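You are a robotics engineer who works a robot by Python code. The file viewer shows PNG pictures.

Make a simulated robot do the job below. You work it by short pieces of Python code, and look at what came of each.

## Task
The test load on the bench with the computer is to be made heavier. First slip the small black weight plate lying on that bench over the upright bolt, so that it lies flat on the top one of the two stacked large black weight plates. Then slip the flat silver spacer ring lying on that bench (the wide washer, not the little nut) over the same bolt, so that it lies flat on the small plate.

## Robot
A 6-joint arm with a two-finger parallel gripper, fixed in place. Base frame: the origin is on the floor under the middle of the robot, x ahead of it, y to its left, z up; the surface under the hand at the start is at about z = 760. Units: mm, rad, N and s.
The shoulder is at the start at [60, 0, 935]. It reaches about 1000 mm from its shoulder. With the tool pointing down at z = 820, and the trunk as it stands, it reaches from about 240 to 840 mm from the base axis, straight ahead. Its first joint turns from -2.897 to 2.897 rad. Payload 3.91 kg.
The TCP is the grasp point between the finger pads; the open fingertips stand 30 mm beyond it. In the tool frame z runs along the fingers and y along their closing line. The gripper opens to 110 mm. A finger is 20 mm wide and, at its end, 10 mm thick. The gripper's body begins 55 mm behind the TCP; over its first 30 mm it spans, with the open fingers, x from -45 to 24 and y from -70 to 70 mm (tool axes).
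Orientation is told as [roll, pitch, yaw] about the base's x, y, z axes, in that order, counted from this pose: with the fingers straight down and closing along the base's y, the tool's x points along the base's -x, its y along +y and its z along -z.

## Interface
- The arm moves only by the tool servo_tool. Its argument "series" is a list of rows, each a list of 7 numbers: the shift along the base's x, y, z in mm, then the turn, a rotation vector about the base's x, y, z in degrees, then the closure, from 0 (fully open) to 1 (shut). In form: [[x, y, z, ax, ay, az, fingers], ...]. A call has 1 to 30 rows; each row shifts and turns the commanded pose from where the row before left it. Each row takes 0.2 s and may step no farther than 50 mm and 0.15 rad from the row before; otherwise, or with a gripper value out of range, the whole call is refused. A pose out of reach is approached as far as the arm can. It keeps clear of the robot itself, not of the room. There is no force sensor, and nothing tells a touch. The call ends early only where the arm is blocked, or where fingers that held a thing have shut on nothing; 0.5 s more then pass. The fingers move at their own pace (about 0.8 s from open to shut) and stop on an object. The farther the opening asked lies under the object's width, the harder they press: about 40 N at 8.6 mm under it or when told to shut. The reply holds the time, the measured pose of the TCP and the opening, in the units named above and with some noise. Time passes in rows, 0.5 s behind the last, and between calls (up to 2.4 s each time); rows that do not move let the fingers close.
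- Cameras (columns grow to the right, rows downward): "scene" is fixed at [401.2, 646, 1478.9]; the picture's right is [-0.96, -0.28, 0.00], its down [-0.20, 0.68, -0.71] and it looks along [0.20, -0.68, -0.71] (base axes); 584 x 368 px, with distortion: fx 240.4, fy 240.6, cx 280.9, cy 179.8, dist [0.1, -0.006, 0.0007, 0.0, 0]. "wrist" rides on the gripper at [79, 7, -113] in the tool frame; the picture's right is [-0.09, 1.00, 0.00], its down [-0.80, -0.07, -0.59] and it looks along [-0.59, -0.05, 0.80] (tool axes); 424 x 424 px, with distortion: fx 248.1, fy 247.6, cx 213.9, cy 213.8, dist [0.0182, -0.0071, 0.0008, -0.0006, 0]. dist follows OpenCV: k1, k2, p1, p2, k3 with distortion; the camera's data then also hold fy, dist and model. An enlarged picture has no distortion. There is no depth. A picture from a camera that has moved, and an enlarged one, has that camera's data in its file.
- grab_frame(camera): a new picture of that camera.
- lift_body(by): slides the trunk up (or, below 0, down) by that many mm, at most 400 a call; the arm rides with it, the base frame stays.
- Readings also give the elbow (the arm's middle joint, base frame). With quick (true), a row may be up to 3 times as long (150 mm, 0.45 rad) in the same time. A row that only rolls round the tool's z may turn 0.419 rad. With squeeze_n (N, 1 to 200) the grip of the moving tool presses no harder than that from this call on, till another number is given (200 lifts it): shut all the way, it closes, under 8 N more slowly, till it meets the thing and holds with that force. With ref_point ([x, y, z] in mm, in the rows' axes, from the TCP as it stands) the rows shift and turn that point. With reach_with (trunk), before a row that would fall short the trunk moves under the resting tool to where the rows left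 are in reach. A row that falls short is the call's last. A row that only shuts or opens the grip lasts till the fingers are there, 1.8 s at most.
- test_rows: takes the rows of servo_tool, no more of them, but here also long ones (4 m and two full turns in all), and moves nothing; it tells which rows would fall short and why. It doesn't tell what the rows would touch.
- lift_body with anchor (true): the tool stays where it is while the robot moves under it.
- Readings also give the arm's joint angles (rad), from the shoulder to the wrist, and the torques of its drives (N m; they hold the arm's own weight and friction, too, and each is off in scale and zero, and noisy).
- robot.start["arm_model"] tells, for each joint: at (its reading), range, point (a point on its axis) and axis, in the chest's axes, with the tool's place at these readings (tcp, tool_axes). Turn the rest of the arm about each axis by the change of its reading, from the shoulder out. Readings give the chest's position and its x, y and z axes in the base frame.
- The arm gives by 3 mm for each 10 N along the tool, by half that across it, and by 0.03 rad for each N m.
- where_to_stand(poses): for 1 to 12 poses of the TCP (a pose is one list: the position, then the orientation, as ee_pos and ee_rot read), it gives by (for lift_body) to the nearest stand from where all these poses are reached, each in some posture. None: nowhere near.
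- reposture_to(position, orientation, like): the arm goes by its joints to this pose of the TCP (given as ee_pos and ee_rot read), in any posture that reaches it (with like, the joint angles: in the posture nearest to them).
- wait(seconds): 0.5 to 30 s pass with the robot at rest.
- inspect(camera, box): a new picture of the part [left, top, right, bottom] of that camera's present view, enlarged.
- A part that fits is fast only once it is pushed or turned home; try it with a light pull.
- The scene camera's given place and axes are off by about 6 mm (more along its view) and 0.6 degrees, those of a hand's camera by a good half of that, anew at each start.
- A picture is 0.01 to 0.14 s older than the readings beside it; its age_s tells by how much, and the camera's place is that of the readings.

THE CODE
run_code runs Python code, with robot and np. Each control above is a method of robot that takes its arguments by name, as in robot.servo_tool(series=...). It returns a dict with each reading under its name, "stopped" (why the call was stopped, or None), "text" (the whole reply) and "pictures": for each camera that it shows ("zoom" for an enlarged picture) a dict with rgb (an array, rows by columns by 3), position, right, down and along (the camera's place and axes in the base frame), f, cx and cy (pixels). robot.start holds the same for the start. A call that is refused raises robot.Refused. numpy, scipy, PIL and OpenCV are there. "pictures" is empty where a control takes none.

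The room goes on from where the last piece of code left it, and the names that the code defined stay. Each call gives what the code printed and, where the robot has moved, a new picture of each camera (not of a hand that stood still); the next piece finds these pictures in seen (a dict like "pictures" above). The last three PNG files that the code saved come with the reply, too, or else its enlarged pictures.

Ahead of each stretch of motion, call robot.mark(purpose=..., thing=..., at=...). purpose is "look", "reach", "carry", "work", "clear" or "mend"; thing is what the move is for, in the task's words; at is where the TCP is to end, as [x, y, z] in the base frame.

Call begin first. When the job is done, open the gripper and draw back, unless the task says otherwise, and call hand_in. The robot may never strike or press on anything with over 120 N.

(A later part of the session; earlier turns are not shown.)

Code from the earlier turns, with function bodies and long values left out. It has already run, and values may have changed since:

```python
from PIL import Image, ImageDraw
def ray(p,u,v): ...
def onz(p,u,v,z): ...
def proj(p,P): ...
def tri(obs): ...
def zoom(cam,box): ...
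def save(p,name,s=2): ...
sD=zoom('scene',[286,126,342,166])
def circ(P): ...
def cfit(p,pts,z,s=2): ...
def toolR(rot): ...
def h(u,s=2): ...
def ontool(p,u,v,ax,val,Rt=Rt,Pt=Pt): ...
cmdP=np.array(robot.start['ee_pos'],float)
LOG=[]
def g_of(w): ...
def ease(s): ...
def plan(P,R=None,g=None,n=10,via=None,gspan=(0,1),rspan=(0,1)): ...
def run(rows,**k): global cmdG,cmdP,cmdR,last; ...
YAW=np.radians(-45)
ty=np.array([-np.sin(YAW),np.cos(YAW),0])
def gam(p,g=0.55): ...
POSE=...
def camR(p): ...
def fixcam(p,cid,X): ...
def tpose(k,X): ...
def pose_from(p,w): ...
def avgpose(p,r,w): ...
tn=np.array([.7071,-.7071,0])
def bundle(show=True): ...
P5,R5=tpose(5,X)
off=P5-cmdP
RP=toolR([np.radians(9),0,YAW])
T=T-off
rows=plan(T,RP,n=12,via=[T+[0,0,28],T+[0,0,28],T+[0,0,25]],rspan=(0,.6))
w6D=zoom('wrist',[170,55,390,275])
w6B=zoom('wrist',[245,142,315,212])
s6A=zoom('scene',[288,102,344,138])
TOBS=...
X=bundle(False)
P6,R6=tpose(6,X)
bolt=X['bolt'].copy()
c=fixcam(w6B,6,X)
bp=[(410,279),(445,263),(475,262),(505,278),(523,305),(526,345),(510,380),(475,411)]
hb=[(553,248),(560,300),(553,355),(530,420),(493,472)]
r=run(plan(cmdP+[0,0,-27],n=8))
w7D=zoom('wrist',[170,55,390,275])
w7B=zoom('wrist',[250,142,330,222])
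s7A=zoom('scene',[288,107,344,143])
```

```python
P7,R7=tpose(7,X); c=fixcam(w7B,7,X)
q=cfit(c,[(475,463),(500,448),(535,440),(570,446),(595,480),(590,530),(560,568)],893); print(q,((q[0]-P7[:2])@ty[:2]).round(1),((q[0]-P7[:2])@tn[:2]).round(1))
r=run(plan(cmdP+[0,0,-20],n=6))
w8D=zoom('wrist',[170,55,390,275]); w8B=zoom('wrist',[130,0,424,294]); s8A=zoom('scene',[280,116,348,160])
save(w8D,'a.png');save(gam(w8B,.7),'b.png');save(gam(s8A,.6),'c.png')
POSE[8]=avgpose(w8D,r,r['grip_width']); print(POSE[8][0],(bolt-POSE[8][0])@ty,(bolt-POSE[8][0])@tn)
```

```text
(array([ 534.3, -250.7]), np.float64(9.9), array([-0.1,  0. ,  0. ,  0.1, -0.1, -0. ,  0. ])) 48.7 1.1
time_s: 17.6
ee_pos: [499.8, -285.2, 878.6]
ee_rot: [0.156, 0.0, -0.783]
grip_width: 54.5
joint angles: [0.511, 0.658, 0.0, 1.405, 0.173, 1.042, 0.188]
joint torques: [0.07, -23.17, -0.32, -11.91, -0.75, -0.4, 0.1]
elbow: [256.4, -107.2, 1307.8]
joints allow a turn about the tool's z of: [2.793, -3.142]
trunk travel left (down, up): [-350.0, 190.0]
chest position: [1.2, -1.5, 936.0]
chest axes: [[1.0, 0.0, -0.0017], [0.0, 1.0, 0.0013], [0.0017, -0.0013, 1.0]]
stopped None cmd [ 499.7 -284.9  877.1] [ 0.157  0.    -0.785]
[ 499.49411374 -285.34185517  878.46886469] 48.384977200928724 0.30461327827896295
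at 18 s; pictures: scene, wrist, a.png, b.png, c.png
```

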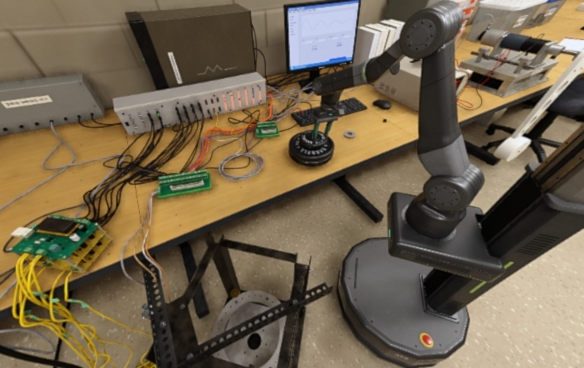

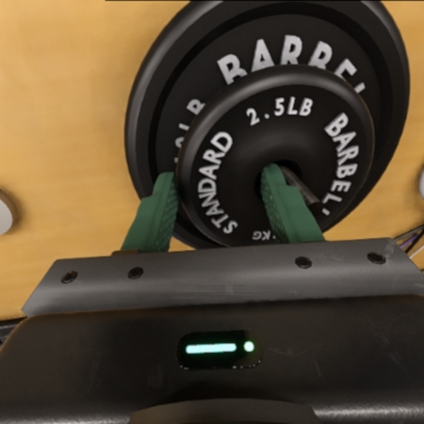

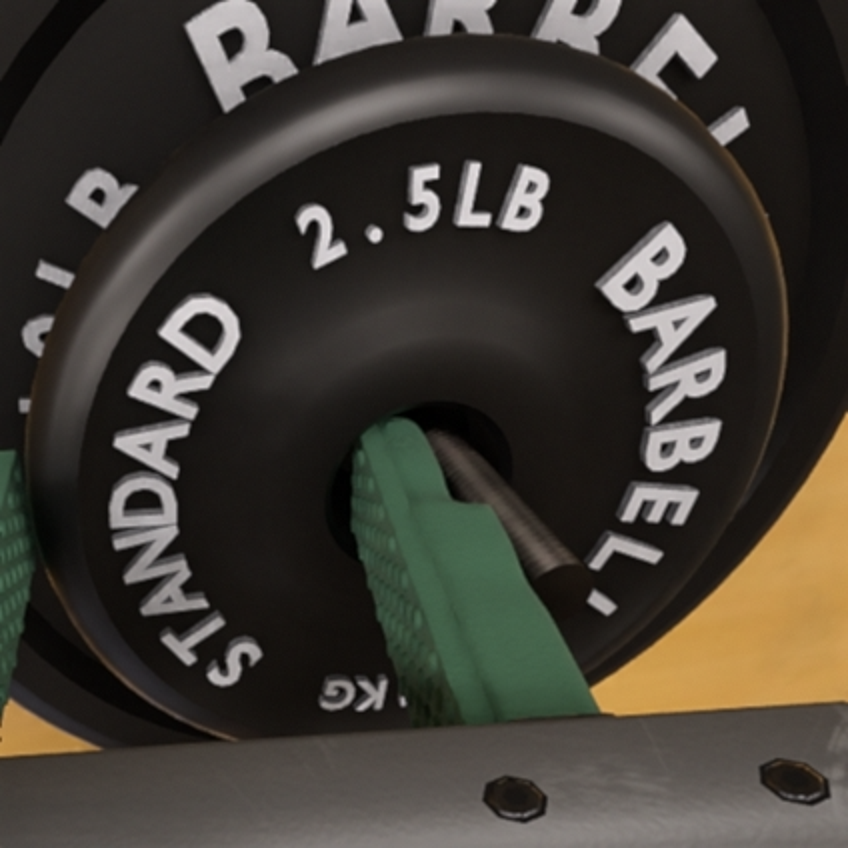

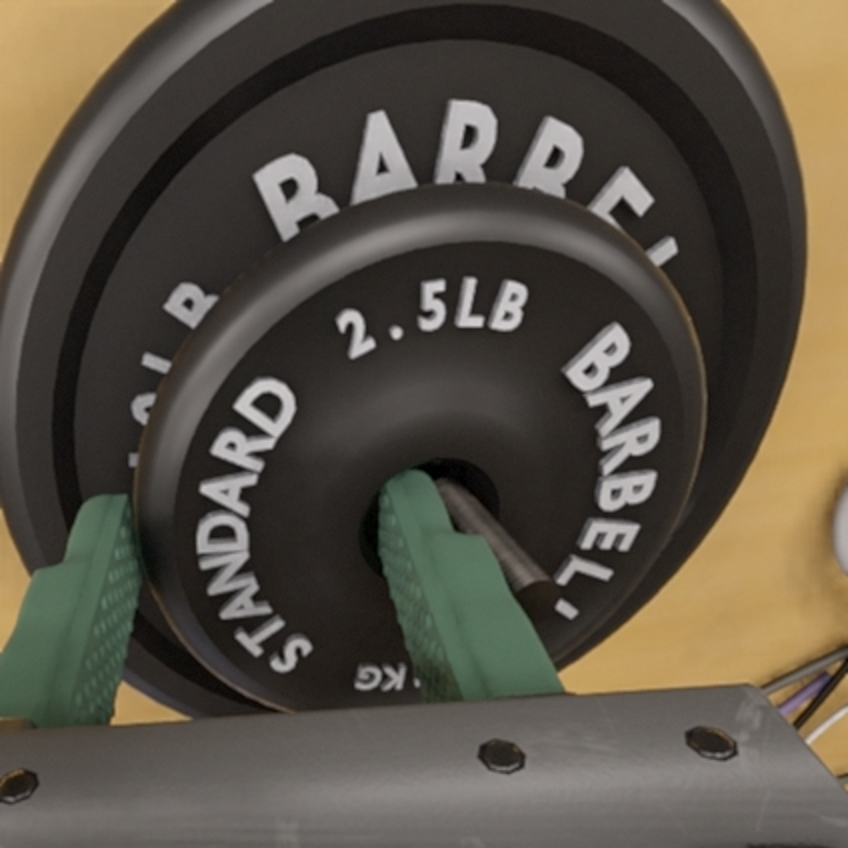

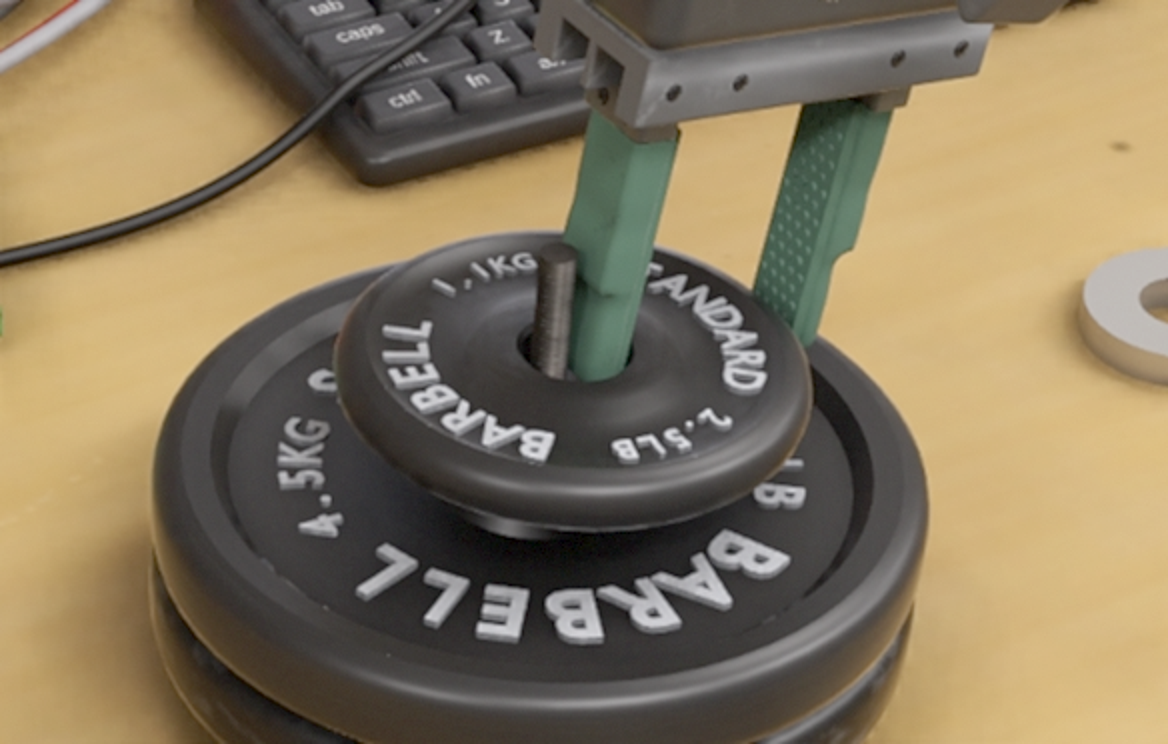

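```python
c=fixcam(sD,'s',X)
for zz in (828,829,830): print(zz,cfit(c,[(472,315),(599,320),(537,280),(534,355)],zz)[:2],cfit(c,[(430,315),(640,322),(533,381)],zz)[:2])
r=run(plan(cmdP+[0,0,-14.5],n=6))
w9D=zoom('wrist',[170,55,390,275]); w9B=zoom('wrist',[250,142,360,252]); s9A=zoom('scene',[280,116,348,160])
save(w9D,'a.png');save(gam(w9B,.6),'b.png');save(gam(s9A,.6),'c.png')
POSE[9]=avgpose(w9D,r,r['grip_width']); print(POSE[9][0],(bolt-POSE[9][0])@ty,(bolt-POSE[9][0])@tn)
```

```text
828 (array([ 533.6, -252.6]), np.float64(31.0)) (array([ 533.6, -252.2]), np.float64(51.1))
829 (array([ 533.4, -251.3]), np.float64(30.9)) (array([ 533.4, -250.8]), np.float64(51.0))
830 (array([ 533.2, -249.9]), np.float64(30.9)) (array([ 533.2, -249.4]), np.float64(51.0))
time_s: 18.8
ee_pos: [498.9, -285.9, 866.0]
ee_rot: [0.154, 0.0, -0.784]
grip_width: 54.5
joint angles: [0.511, 0.677, 0.0, 1.417, 0.175, 1.012, 0.183]
joint torques: [-1.33, -21.07, -0.8, -11.24, -0.66, -0.76, 0.16]
elbow: [263.4, -114.7, 1302.3]
joints allow a turn about the tool's z of: [2.793, -3.142]
trunk travel left (down, up): [-350.0, 190.0]
chest position: [0.9, -1.3, 936.1]
chest axes: [[1.0, 0.0, -0.0014], [0.0, 1.0, 0.0011], [0.0014, -0.0011, 1.0]]
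stopped None cmd [ 499.7 -284.9  862.6] [ 0.157  0.    -0.785]
[ 498.30470332 -285.90077732  865.84365381] 49.62123501527644 0.7504315308651344
at 19 s; pictures: scene, wrist, a.png, b.png, c.png
```

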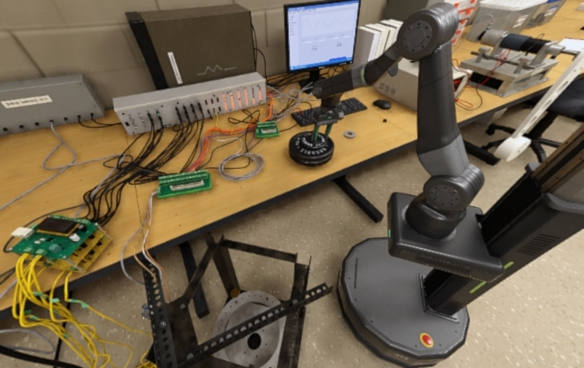

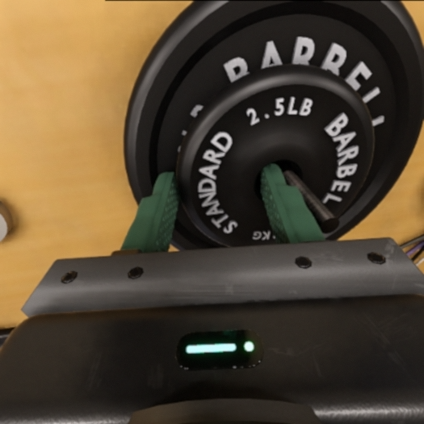

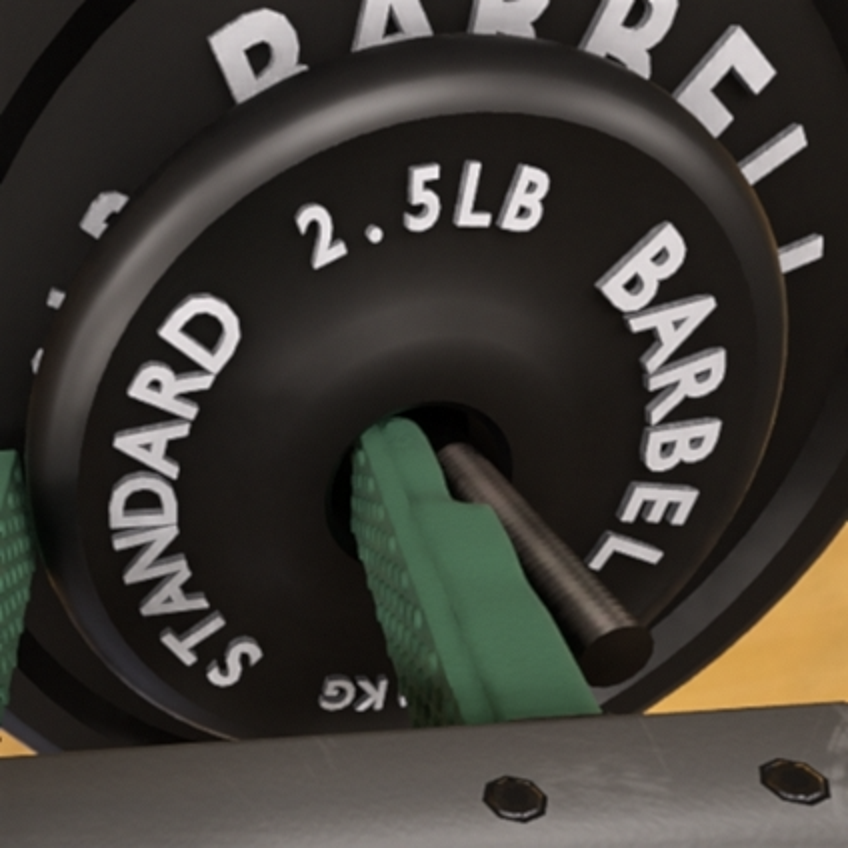

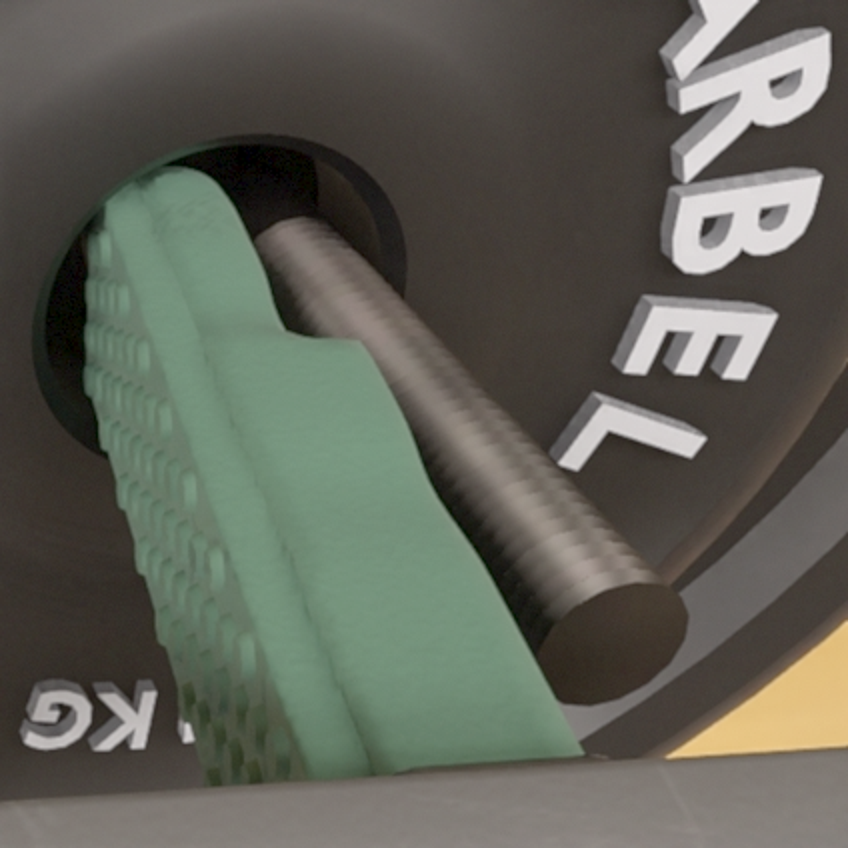

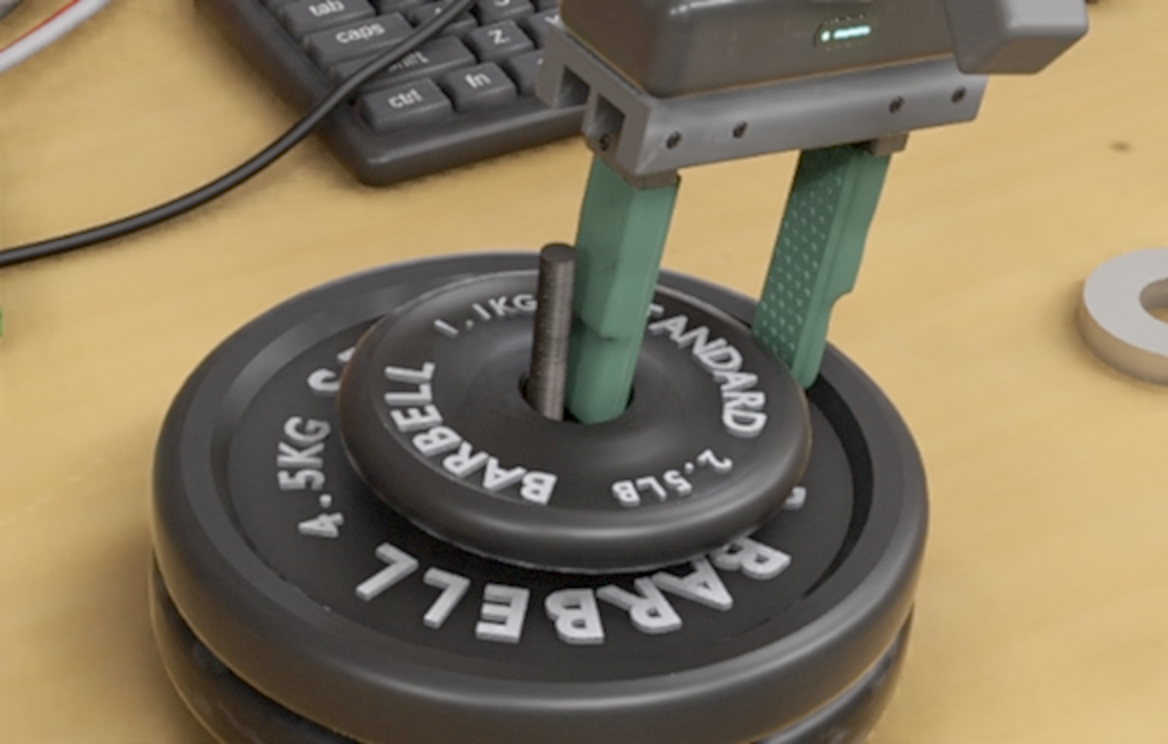

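```python
robot.mark(purpose='clear',thing='small black weight plate',at=[499,-285,930])
g=g_of(58.6)
r=run([[0,0,0,0,0,0,g],[0,0,0,0,0,0,g]])
w10D=zoom('wrist',[170,55,390,275]); w10B=zoom('wrist',[250,142,360,252]); s10A=zoom('scene',[280,116,348,160])
save(w10D,'a.png');save(gam(w10B,.6),'b.png');save(gam(s10A,.6),'c.png')
POSE[10]=avgpose(w10D,r,r['grip_width']); print(POSE[10][0],(bolt-POSE[10][0])@ty,(bolt-POSE[10][0])@tn)
```

```text
time_s: 20.0
ee_pos: [499.1, -286.2, 866.1]
ee_rot: [0.152, -0.002, -0.787]
grip_width: 58.4
joint angles: [0.511, 0.679, 0.0, 1.415, 0.173, 1.011, 0.185]
joint torques: [-0.32, -16.98, -0.52, -7.73, -0.56, -0.66, 0.1]
elbow: [263.4, -114.7, 1302.3]
joints allow a turn about the tool's z of: [2.793, -3.142]
trunk travel left (down, up): [-350.0, 190.0]
chest position: [-0.4, -1.1, 935.8]
chest axes: [[1.0, -0.0001, -0.0006], [0.0001, 1.0, 0.0008], [0.0006, -0.0008, 1.0]]
stopped None cmd [ 499.7 -284.9  862.6] [ 0.157  0.    -0.785]
[ 498.37878585 -285.5717343   866.13191791] 49.33618220722235 0.9307140906666733
at 20 s; pictures: scene, wrist, a.png, b.png, c.png
```

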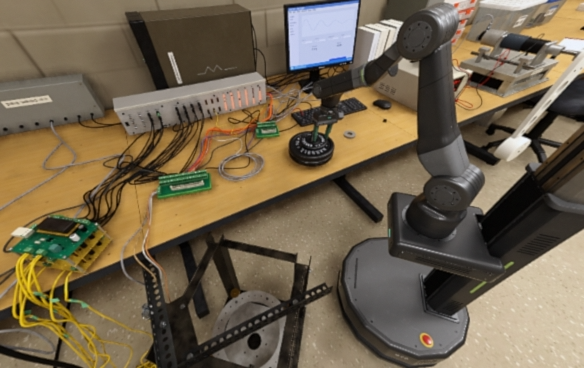

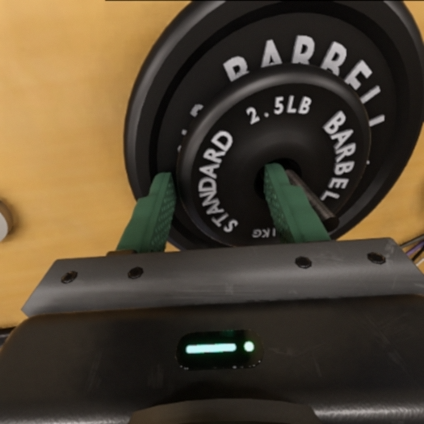

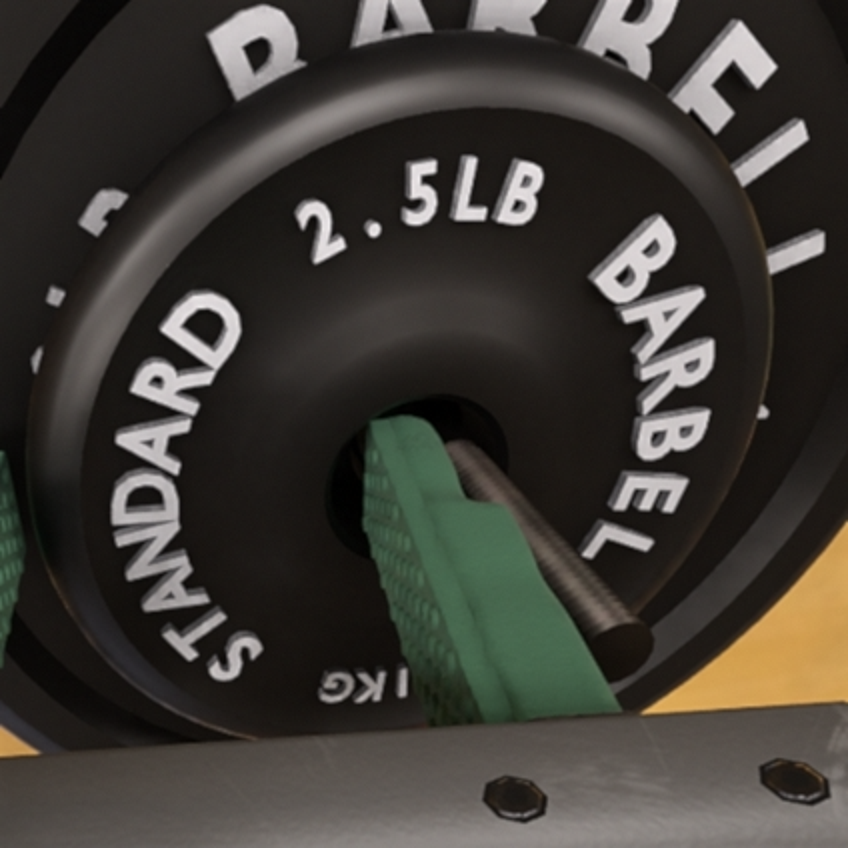

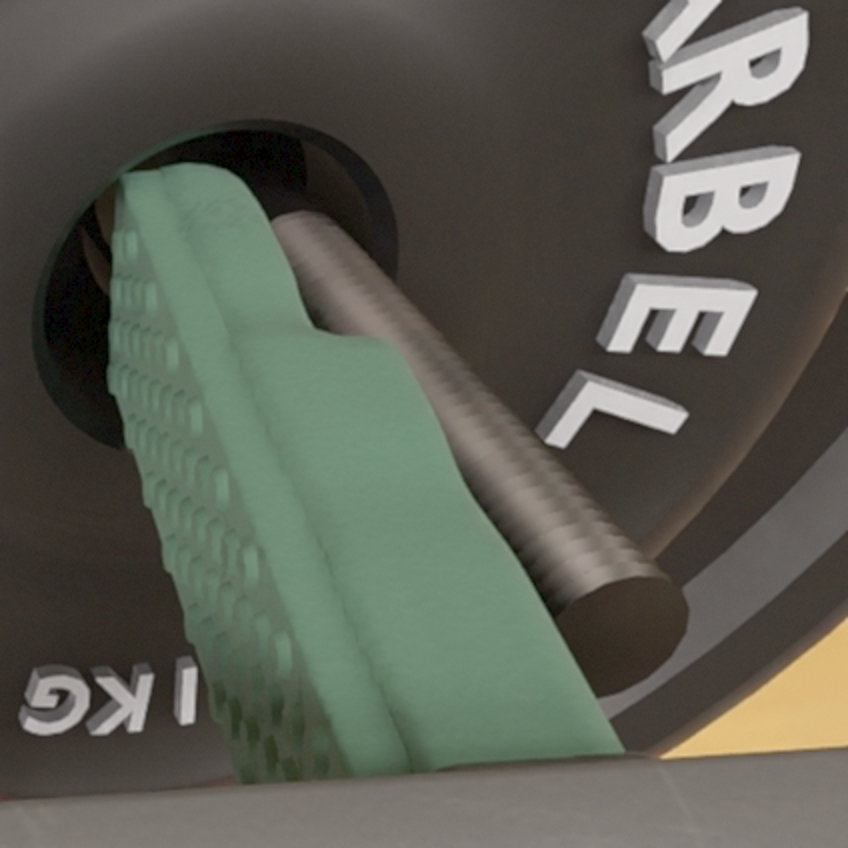

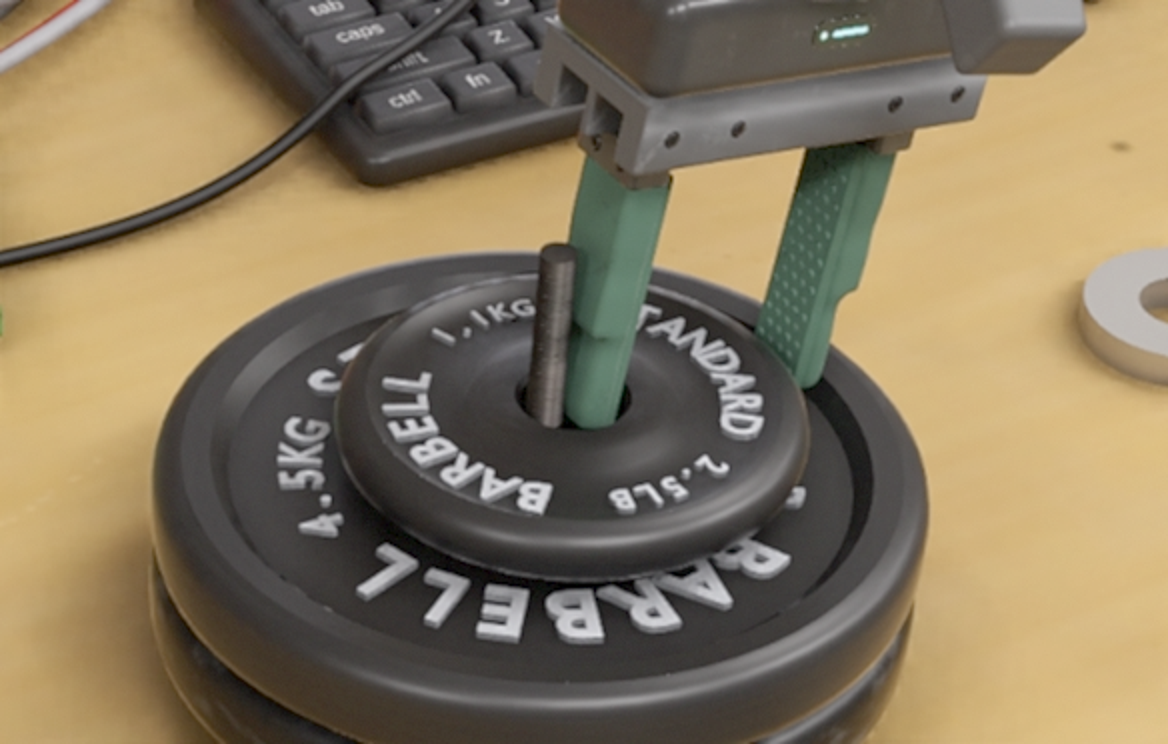

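```python
T=cmdP+[0,0,42]-ty*14
robot.mark(purpose='clear',thing='small black weight plate',at=T.round(0).tolist())
rows=plan(T,n=7,via=[cmdP+[0,0,12]-ty*.6,cmdP+[0,0,26]-ty*.3,cmdP+[0,0,32]]); print(np.round(np.cumsum(np.array(rows)[:,:3],0),1))
r=run(rows)
w11D=zoom('wrist',[150,0,424,274]); s11A=zoom('scene',[280,116,348,160]); POSE[11]=avgpose(w11D,r,r['grip_width'])
save(gam(w11D,.7),'a.png');save(gam(s11A,.6),'b.png')
assert r['stopped'] is None and np.linalg.norm(np.array(r['ee_pos'])-cmdP)<4
RW=toolR([0,0,YAW]); wash=X['washer'].copy(); print(wash)
T=np.array([wash[0],wash[1],789.6])
rows=plan(T,RW,g_of(84),n=14,via=[cmdP-ty*70+[0,0,25],T+[0,0,135],T+[0,0,70]],gspan=(.15,.6),rspan=(0,.7)); print(np.round(np.cumsum(np.array(rows)[:,:3],0)+cmdP,1))
robot.mark(purpose='reach',thing='flat silver spacer ring',at=(T+[0,0,1.5]).round(0).tolist())
r=run(rows)
w12=zoom('wrist',[120,80,320,280]); s12=zoom('scene',[320,110,380,148]); POSE[12]=avgpose(w12,r,r['grip_width'])
save(w12,'c.png')
```

```text
[[-0.1 -0.1  2.6]
 [-0.2 -0.2  9.3]
 [-0.4 -0.4 18.4]
 [-1.6 -1.6 28.2]
 [-4.9 -4.9 36. ]
 [-8.4 -8.4 40.5]
 [-9.9 -9.9 42. ]]
time_s: 21.7
ee_pos: [489.2, -296.5, 907.1]
ee_rot: [0.158, -0.001, -0.786]
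grip_width: 58.3
joint angles: [0.539, 0.618, 0.0, 1.382, 0.173, 1.107, 0.171]
joint torques: [-0.34, -17.44, -0.02, -8.32, -0.94, -0.16, 0.15]
elbow: [238.0, -106.0, 1313.5]
joints allow a turn about the tool's z of: [2.793, -3.142]
trunk travel left (down, up): [-350.0, 190.0]
chest position: [-0.1, -1.2, 935.7]
chest axes: [[1.0, 0.0, -0.0009], [0.0, 1.0, 0.001], [0.0009, -0.001, 1.0]]
stopped None cmd [ 489.8 -294.8  904.6] [ 0.157  0.    -0.785]
[ 372.62112357 -463.39824214  770.33706435]
[[ 487.  -297.6  906. ]
 [ 479.3 -306.   909.3]
 [ 467.9 -319.7  913.1]
 [ 453.9 -338.   916. ]
 [ 438.2 -360.   916.8]
 [ 421.6 -384.4  914.3]
 [ 405.4 -409.5  906.9]
 [ 390.9 -432.7  892.9]
 [ 380.4 -450.1  871.5]
 [ 375.  -459.2  846.8]
 [ 373.1 -462.5  823.8]
 [ 372.7 -463.3  805.7]
 [ 372.6 -463.4  793.8]
 [ 372.6 -463.4  789.6]]
time_s: 24.8
ee_pos: [372.4, -461.6, 789.3]
ee_rot: [-0.005, 0.001, -0.783]
grip_width: 84.8
joint angles: [0.857, 0.864, 0.0, 1.353, -0.007, 0.925, -0.07]
joint torques: [-0.67, -20.77, -0.24, -7.39, -0.76, -0.25, 0.1]
elbow: [253.3, -225.4, 1254.7]
joints allow a turn about the tool's z of: [2.967, -2.793]
trunk travel left (down, up): [-350.0, 190.0]
chest position: [0.9, -0.3, 935.4]
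chest axes: [[1.0, 0.0, -0.0008], [0.0, 1.0, 0.0016], [0.0008, -0.0016, 1.0]]
stopped None cmd [ 372.6 -463.4  789.6] [ 0.     0.    -0.785]
at 25 s; pictures: scene, wrist, a.png, b.png, c.png
```

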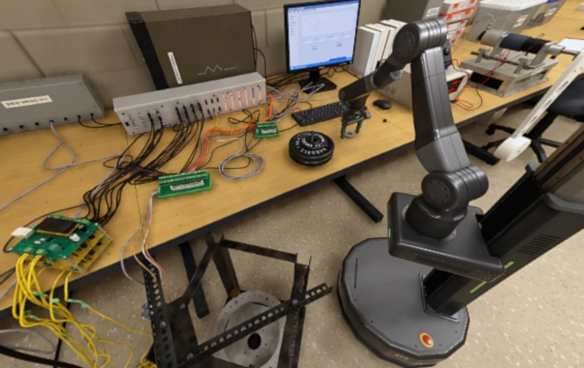

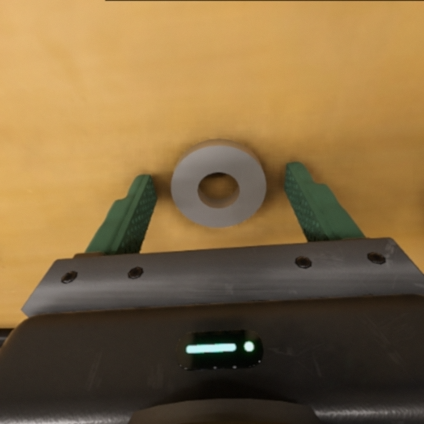

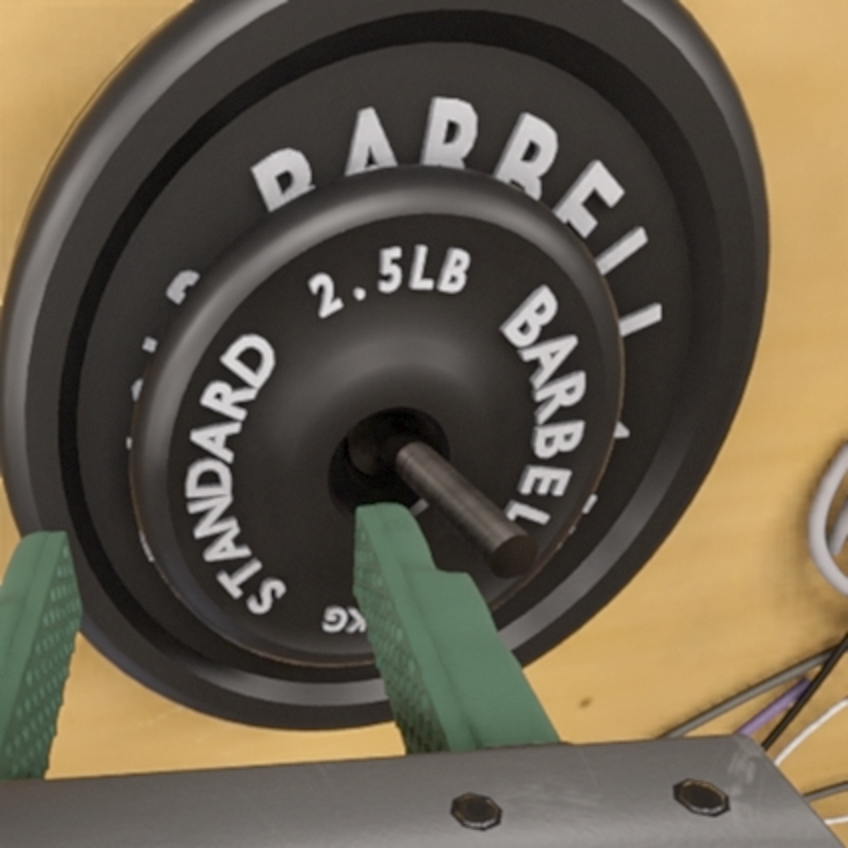

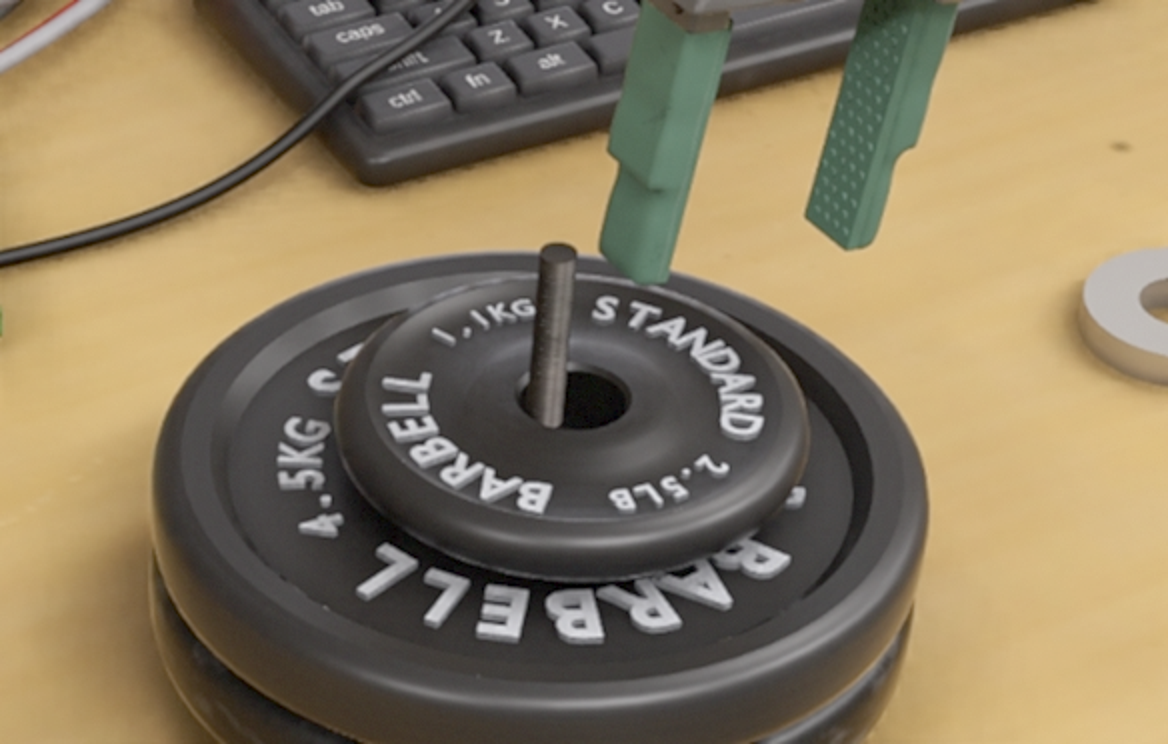

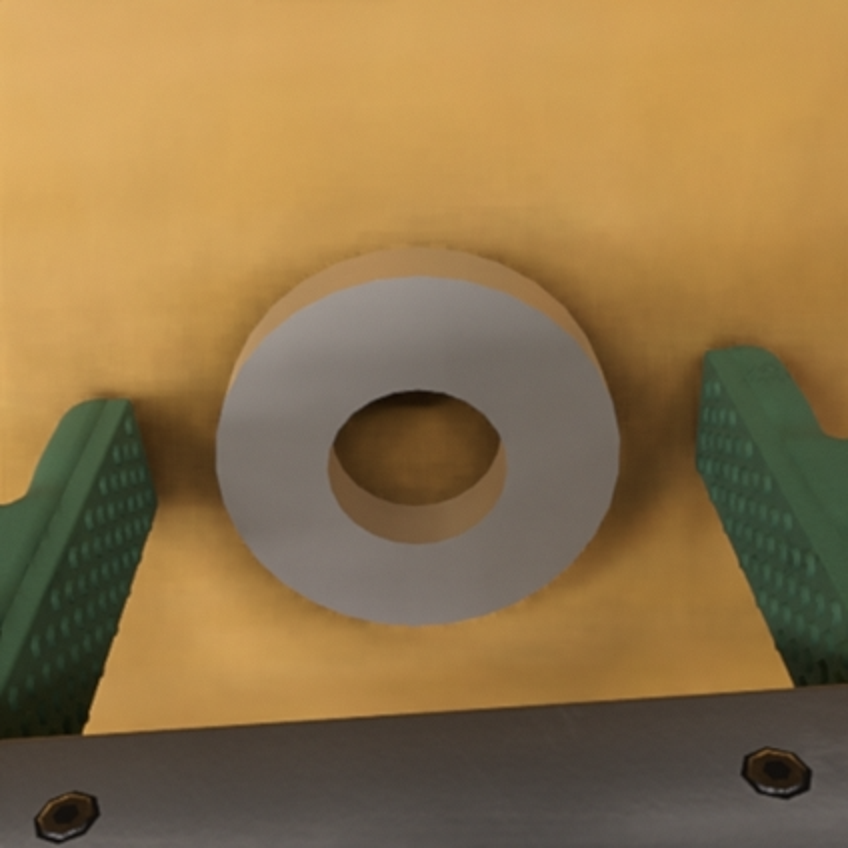

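```python
P,R=tpose(12,X); c=fixcam(w12,12,X); print(P)
print(cfit(c,[(216,450),(620,450),(420,276),(420,625)],770.4),cfit(c,[(328,468),(507,465),(418,390),(418,544)],770.4))
c=fixcam(s11A,'s',X); cw=fixcam(w11D,11,X)
for zz in (844,845,846,847): print(zz,cfit(c,[(515,395),(631,397),(580,366),(572,430)],zz)[:2],cfit(cw,[(329,475),(449,445),(402,407),(350,510),(360,424)],zz)[:2])
r=run([[0,-.5,2.0,0,0,0,.32],[0,0,0,0,0,0,.45],[0,0,0,0,0,0,1.0]],squeeze_n=25)
w13=zoom('wrist',[120,80,320,280]); s13=zoom('scene',[320,110,380,148]); POSE[13]=avgpose(w13,r,r['grip_width']); print(POSE[13][0])
save(w13,'a.png'); save(s13,'b.png')
```

```text
[ 372.18781677 -461.20182498  789.75576635]
(array([ 372.3, -461.9]), np.float64(59.0), array([ 0.,  0., -0., -0.])) (array([ 372.4, -462. ]), np.float64(26.3), array([ 0.,  0., -0., -0.]))
844 (array([ 527.5, -258.9]), np.float64(30.3)) (array([ 528. , -256.4]), np.float64(29.9))
845 (array([ 527.3, -257.5]), np.float64(30.2)) (array([ 527.4, -256.4]), np.float64(29.8))
846 (array([ 527.1, -256.1]), np.float64(30.2)) (array([ 526.8, -256.3]), np.float64(29.6))
847 (array([ 526.9, -254.7]), np.float64(30.1)) (array([ 526.2, -256.3]), np.float64(29.4))
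time_s: 26.3
ee_pos: [372.3, -463.5, 792.7]
ee_rot: [0.002, 0.003, -0.786]
grip_width: 59.0
joint angles: [0.86, 0.864, 0.0, 1.342, 0.003, 0.935, -0.08]
joint torques: [-0.18, -20.44, -0.37, -7.55, -0.98, -0.1, 0.14]
elbow: [252.3, -225.4, 1253.0]
joints allow a turn about the tool's z of: [2.967, -2.793]
trunk travel left (down, up): [-350.0, 190.0]
chest position: [0.9, -0.3, 935.3]
chest axes: [[1.0, 0.0, -0.0008], [0.0, 1.0, 0.0016], [0.0008, -0.0016, 1.0]]
stopped None cmd [ 372.6 -463.9  791.6] [ 0.     0.    -0.785]
[ 372.43910412 -462.49525791  792.07764225]
at 26 s; pictures: scene, wrist, a.png, b.png
```

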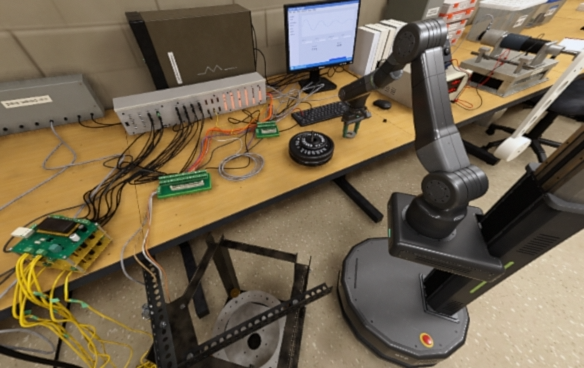

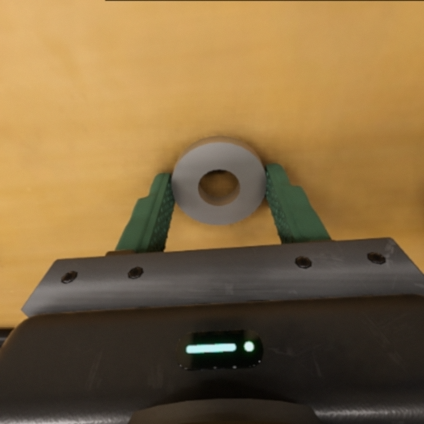

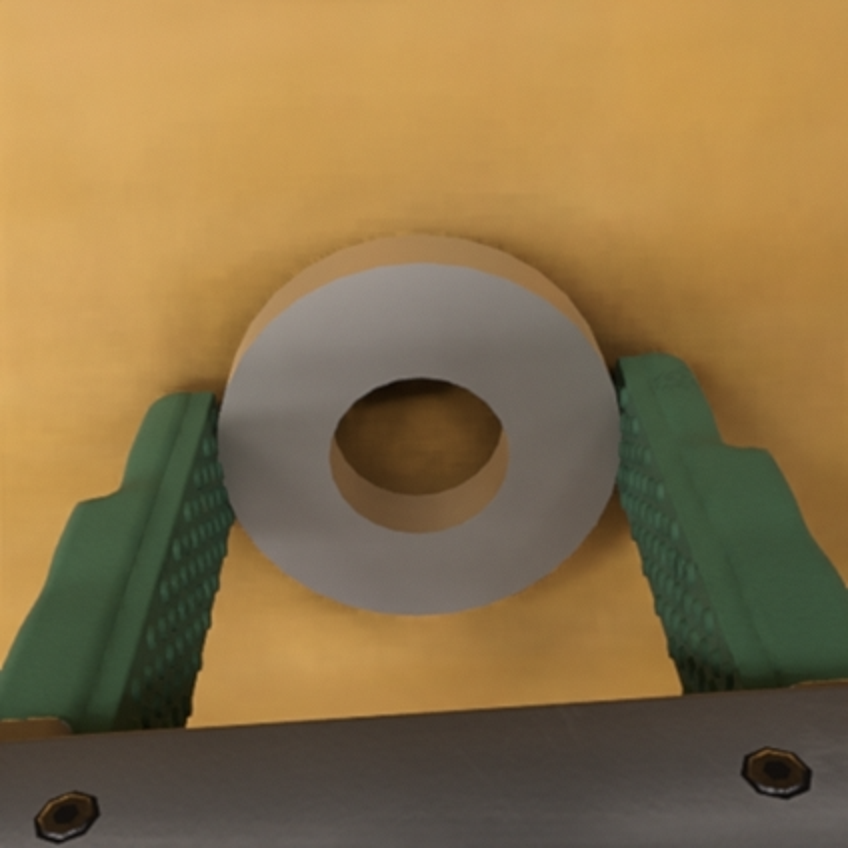

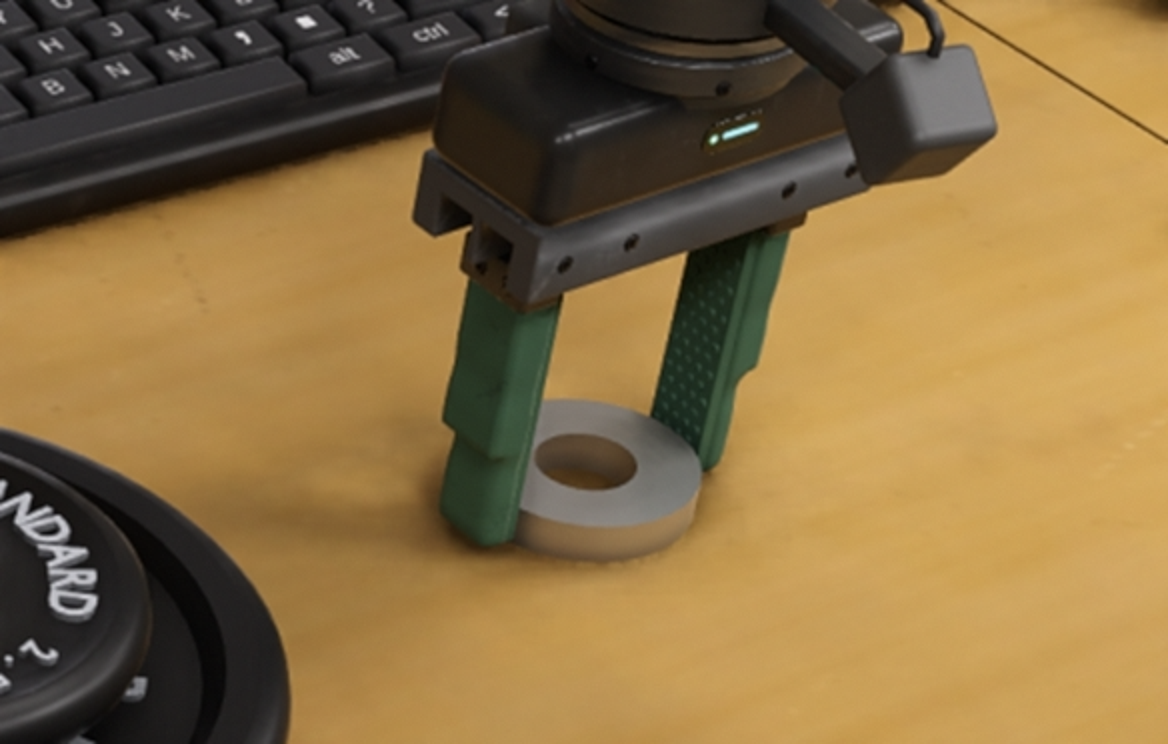

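```python
T=np.array([532,-253,933.])
rows=plan(T,n=15,via=[cmdP+[0,0,130],T-[90,120,-45],T+[0,0,45],T+[0,0,25]]); print(np.round(np.cumsum(np.array(rows)[:,:3],0)+cmdP,1))
robot.mark(purpose='carry',thing='flat silver spacer ring',at=[532,-253,878])
r=run(rows)
w14=zoom('wrist',[120,60,320,260]); s14=zoom('scene',[276,108,352,158]); POSE[14]=avgpose(w14,r,r['grip_width']); print(POSE[14][0])
save(gam(w14,.7),'a.png'); save(gam(s14,.7),'b.png')
```

```text
[[ 372.7 -463.8  796.3]
 [ 373.2 -463.2  809.7]
 [ 375.3 -460.4  830. ]
 [ 380.5 -453.5  855.1]
 [ 390.1 -440.9  881.9]
 [ 404.4 -422.   907. ]
 [ 422.4 -398.3  928.1]
 [ 442.7 -371.5  944.1]
 [ 463.6 -343.8  955.1]
 [ 484.1 -316.6  961.4]
 [ 502.8 -291.8  963.1]
 [ 518.7 -270.7  959.9]
 [ 529.4 -256.5  950.2]
 [ 532.  -253.1  937.7]
 [ 532.  -253.   933. ]]
time_s: 28.0
ee_pos: [410.7, -413.9, 913.3]
ee_rot: [-0.005, 0.0, -0.782]
grip_width: 42.3
joint angles: [0.747, 0.66, 0.0, 1.309, -0.003, 1.171, 0.038]
joint torques: [-0.61, -18.63, -0.09, -7.83, -1.16, -0.21, 0.16]
elbow: [223.7, -154.8, 1305.0]
joints allow a turn about the tool's z of: [2.967, -2.967]
trunk travel left (down, up): [-350.0, 190.0]
chest position: [1.0, 0.1, 935.3]
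chest axes: [[1.0, -0.0001, -0.0008], [0.0001, 1.0, 0.0012], [0.0008, -0.0012, 1.0]]
stopped in row 7: the held thing left the tool; the commanded pose is now the measured one
stopped stopped in row 7: the held thing left the tool; the commanded pose is now the measured one cmd [ 532. -253.  933.] [ 0.     0.    -0.785]
[ 410.95480276 -413.79145145  913.90542769]
at 28 s; pictures: scene, wrist, a.png, b.png
```

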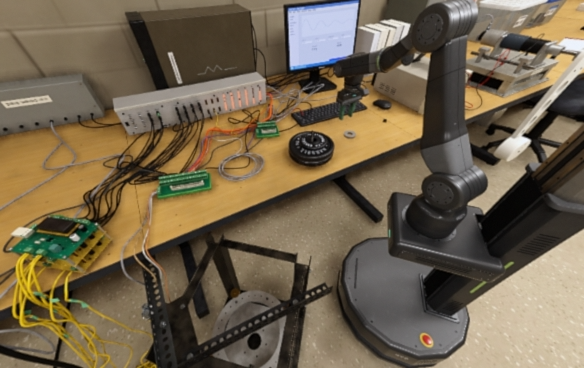

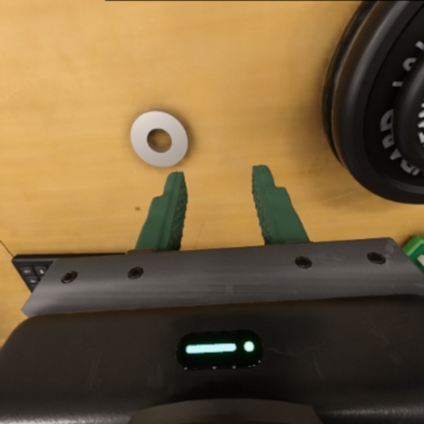

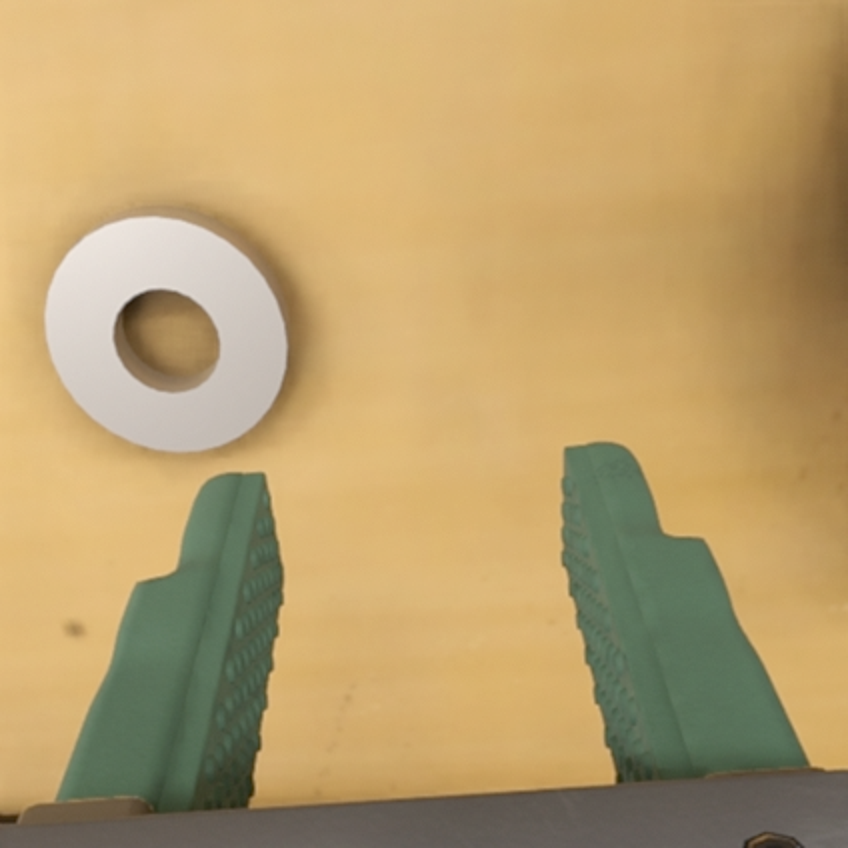

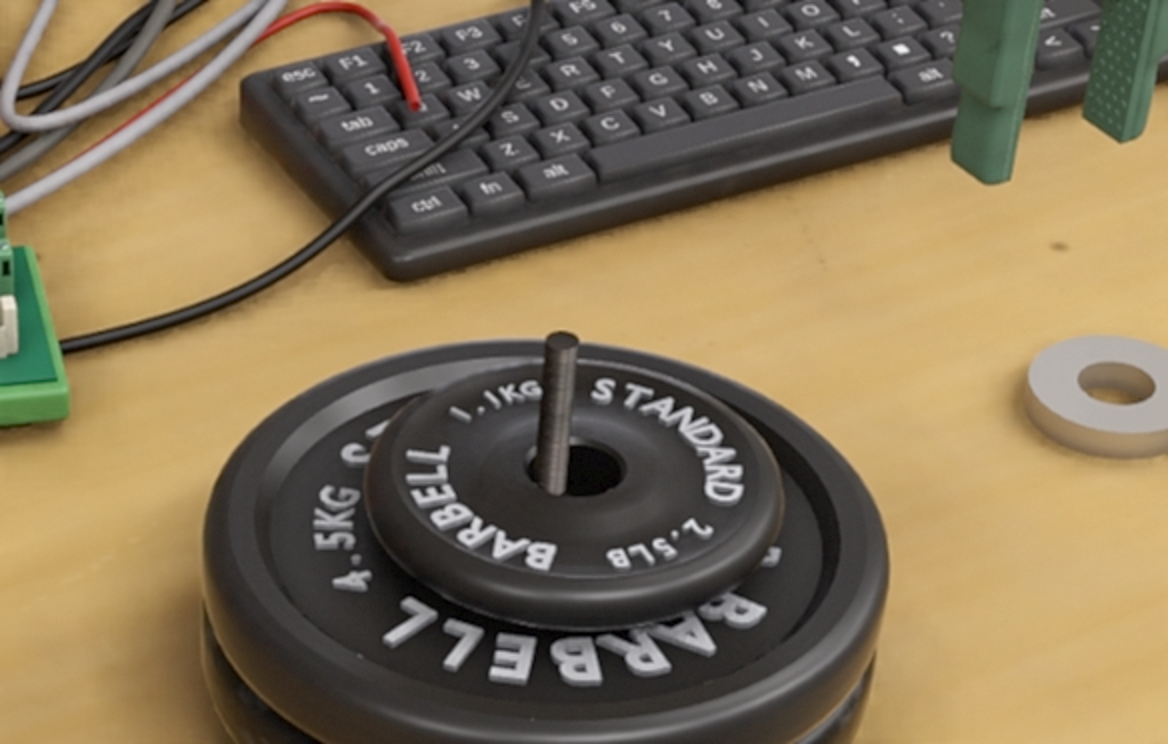

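```python
cmdP=np.array(last['ee_pos'],float); cmdR=toolR(last['ee_rot'])
c=fixcam(w14,14,X)
print(cfit(c,[(45,320),(288,345),(155,216),(182,452)],770.4),cfit(c,[(113,333),(220,347),(161,289),(172,392)],770.4))
c=fixcam(w13,13,X)
print(cfit(c,[(219,440),(620,435),(420,263),(420,615)],770.4),cfit(c,[(330,457),(508,455),(420,377),(419,533)],770.4))
s14b=zoom('scene',[320,110,380,148]); w14b=zoom('wrist',[120,100,200,180])
a=np.concatenate([s12['rgb'][150:330,180:420],s13['rgb'][150:330,180:420],s14b['rgb'][150:330,180:420]],1)
Image.fromarray(a).resize((1440,360),Image.BICUBIC).save('a.png'); save(w14b,'b.png'); save(s14b,'c.png')
for L in LOG[-4:]: print(L[2]['time_s'],L[2]['grip_width'])
```

```text
(array([ 373. , -464.3]), np.float64(60.0), array([ 0.,  0., -0., -0.])) (array([ 372.9, -464.4]), np.float64(26.4), array([ 0.1,  0.1, -0.1, -0.1]))
(array([ 372.5, -462.4]), np.float64(59.4), array([-0.1, -0.1,  0.1,  0.1])) (array([ 372.5, -462.5]), np.float64(26.5), array([-0.1, -0.1,  0.1,  0.1]))
21.7 58.3
24.8 84.8
26.3 59.0
28.0 42.3
at 29 s; pictures: a.png, b.png, c.png
```

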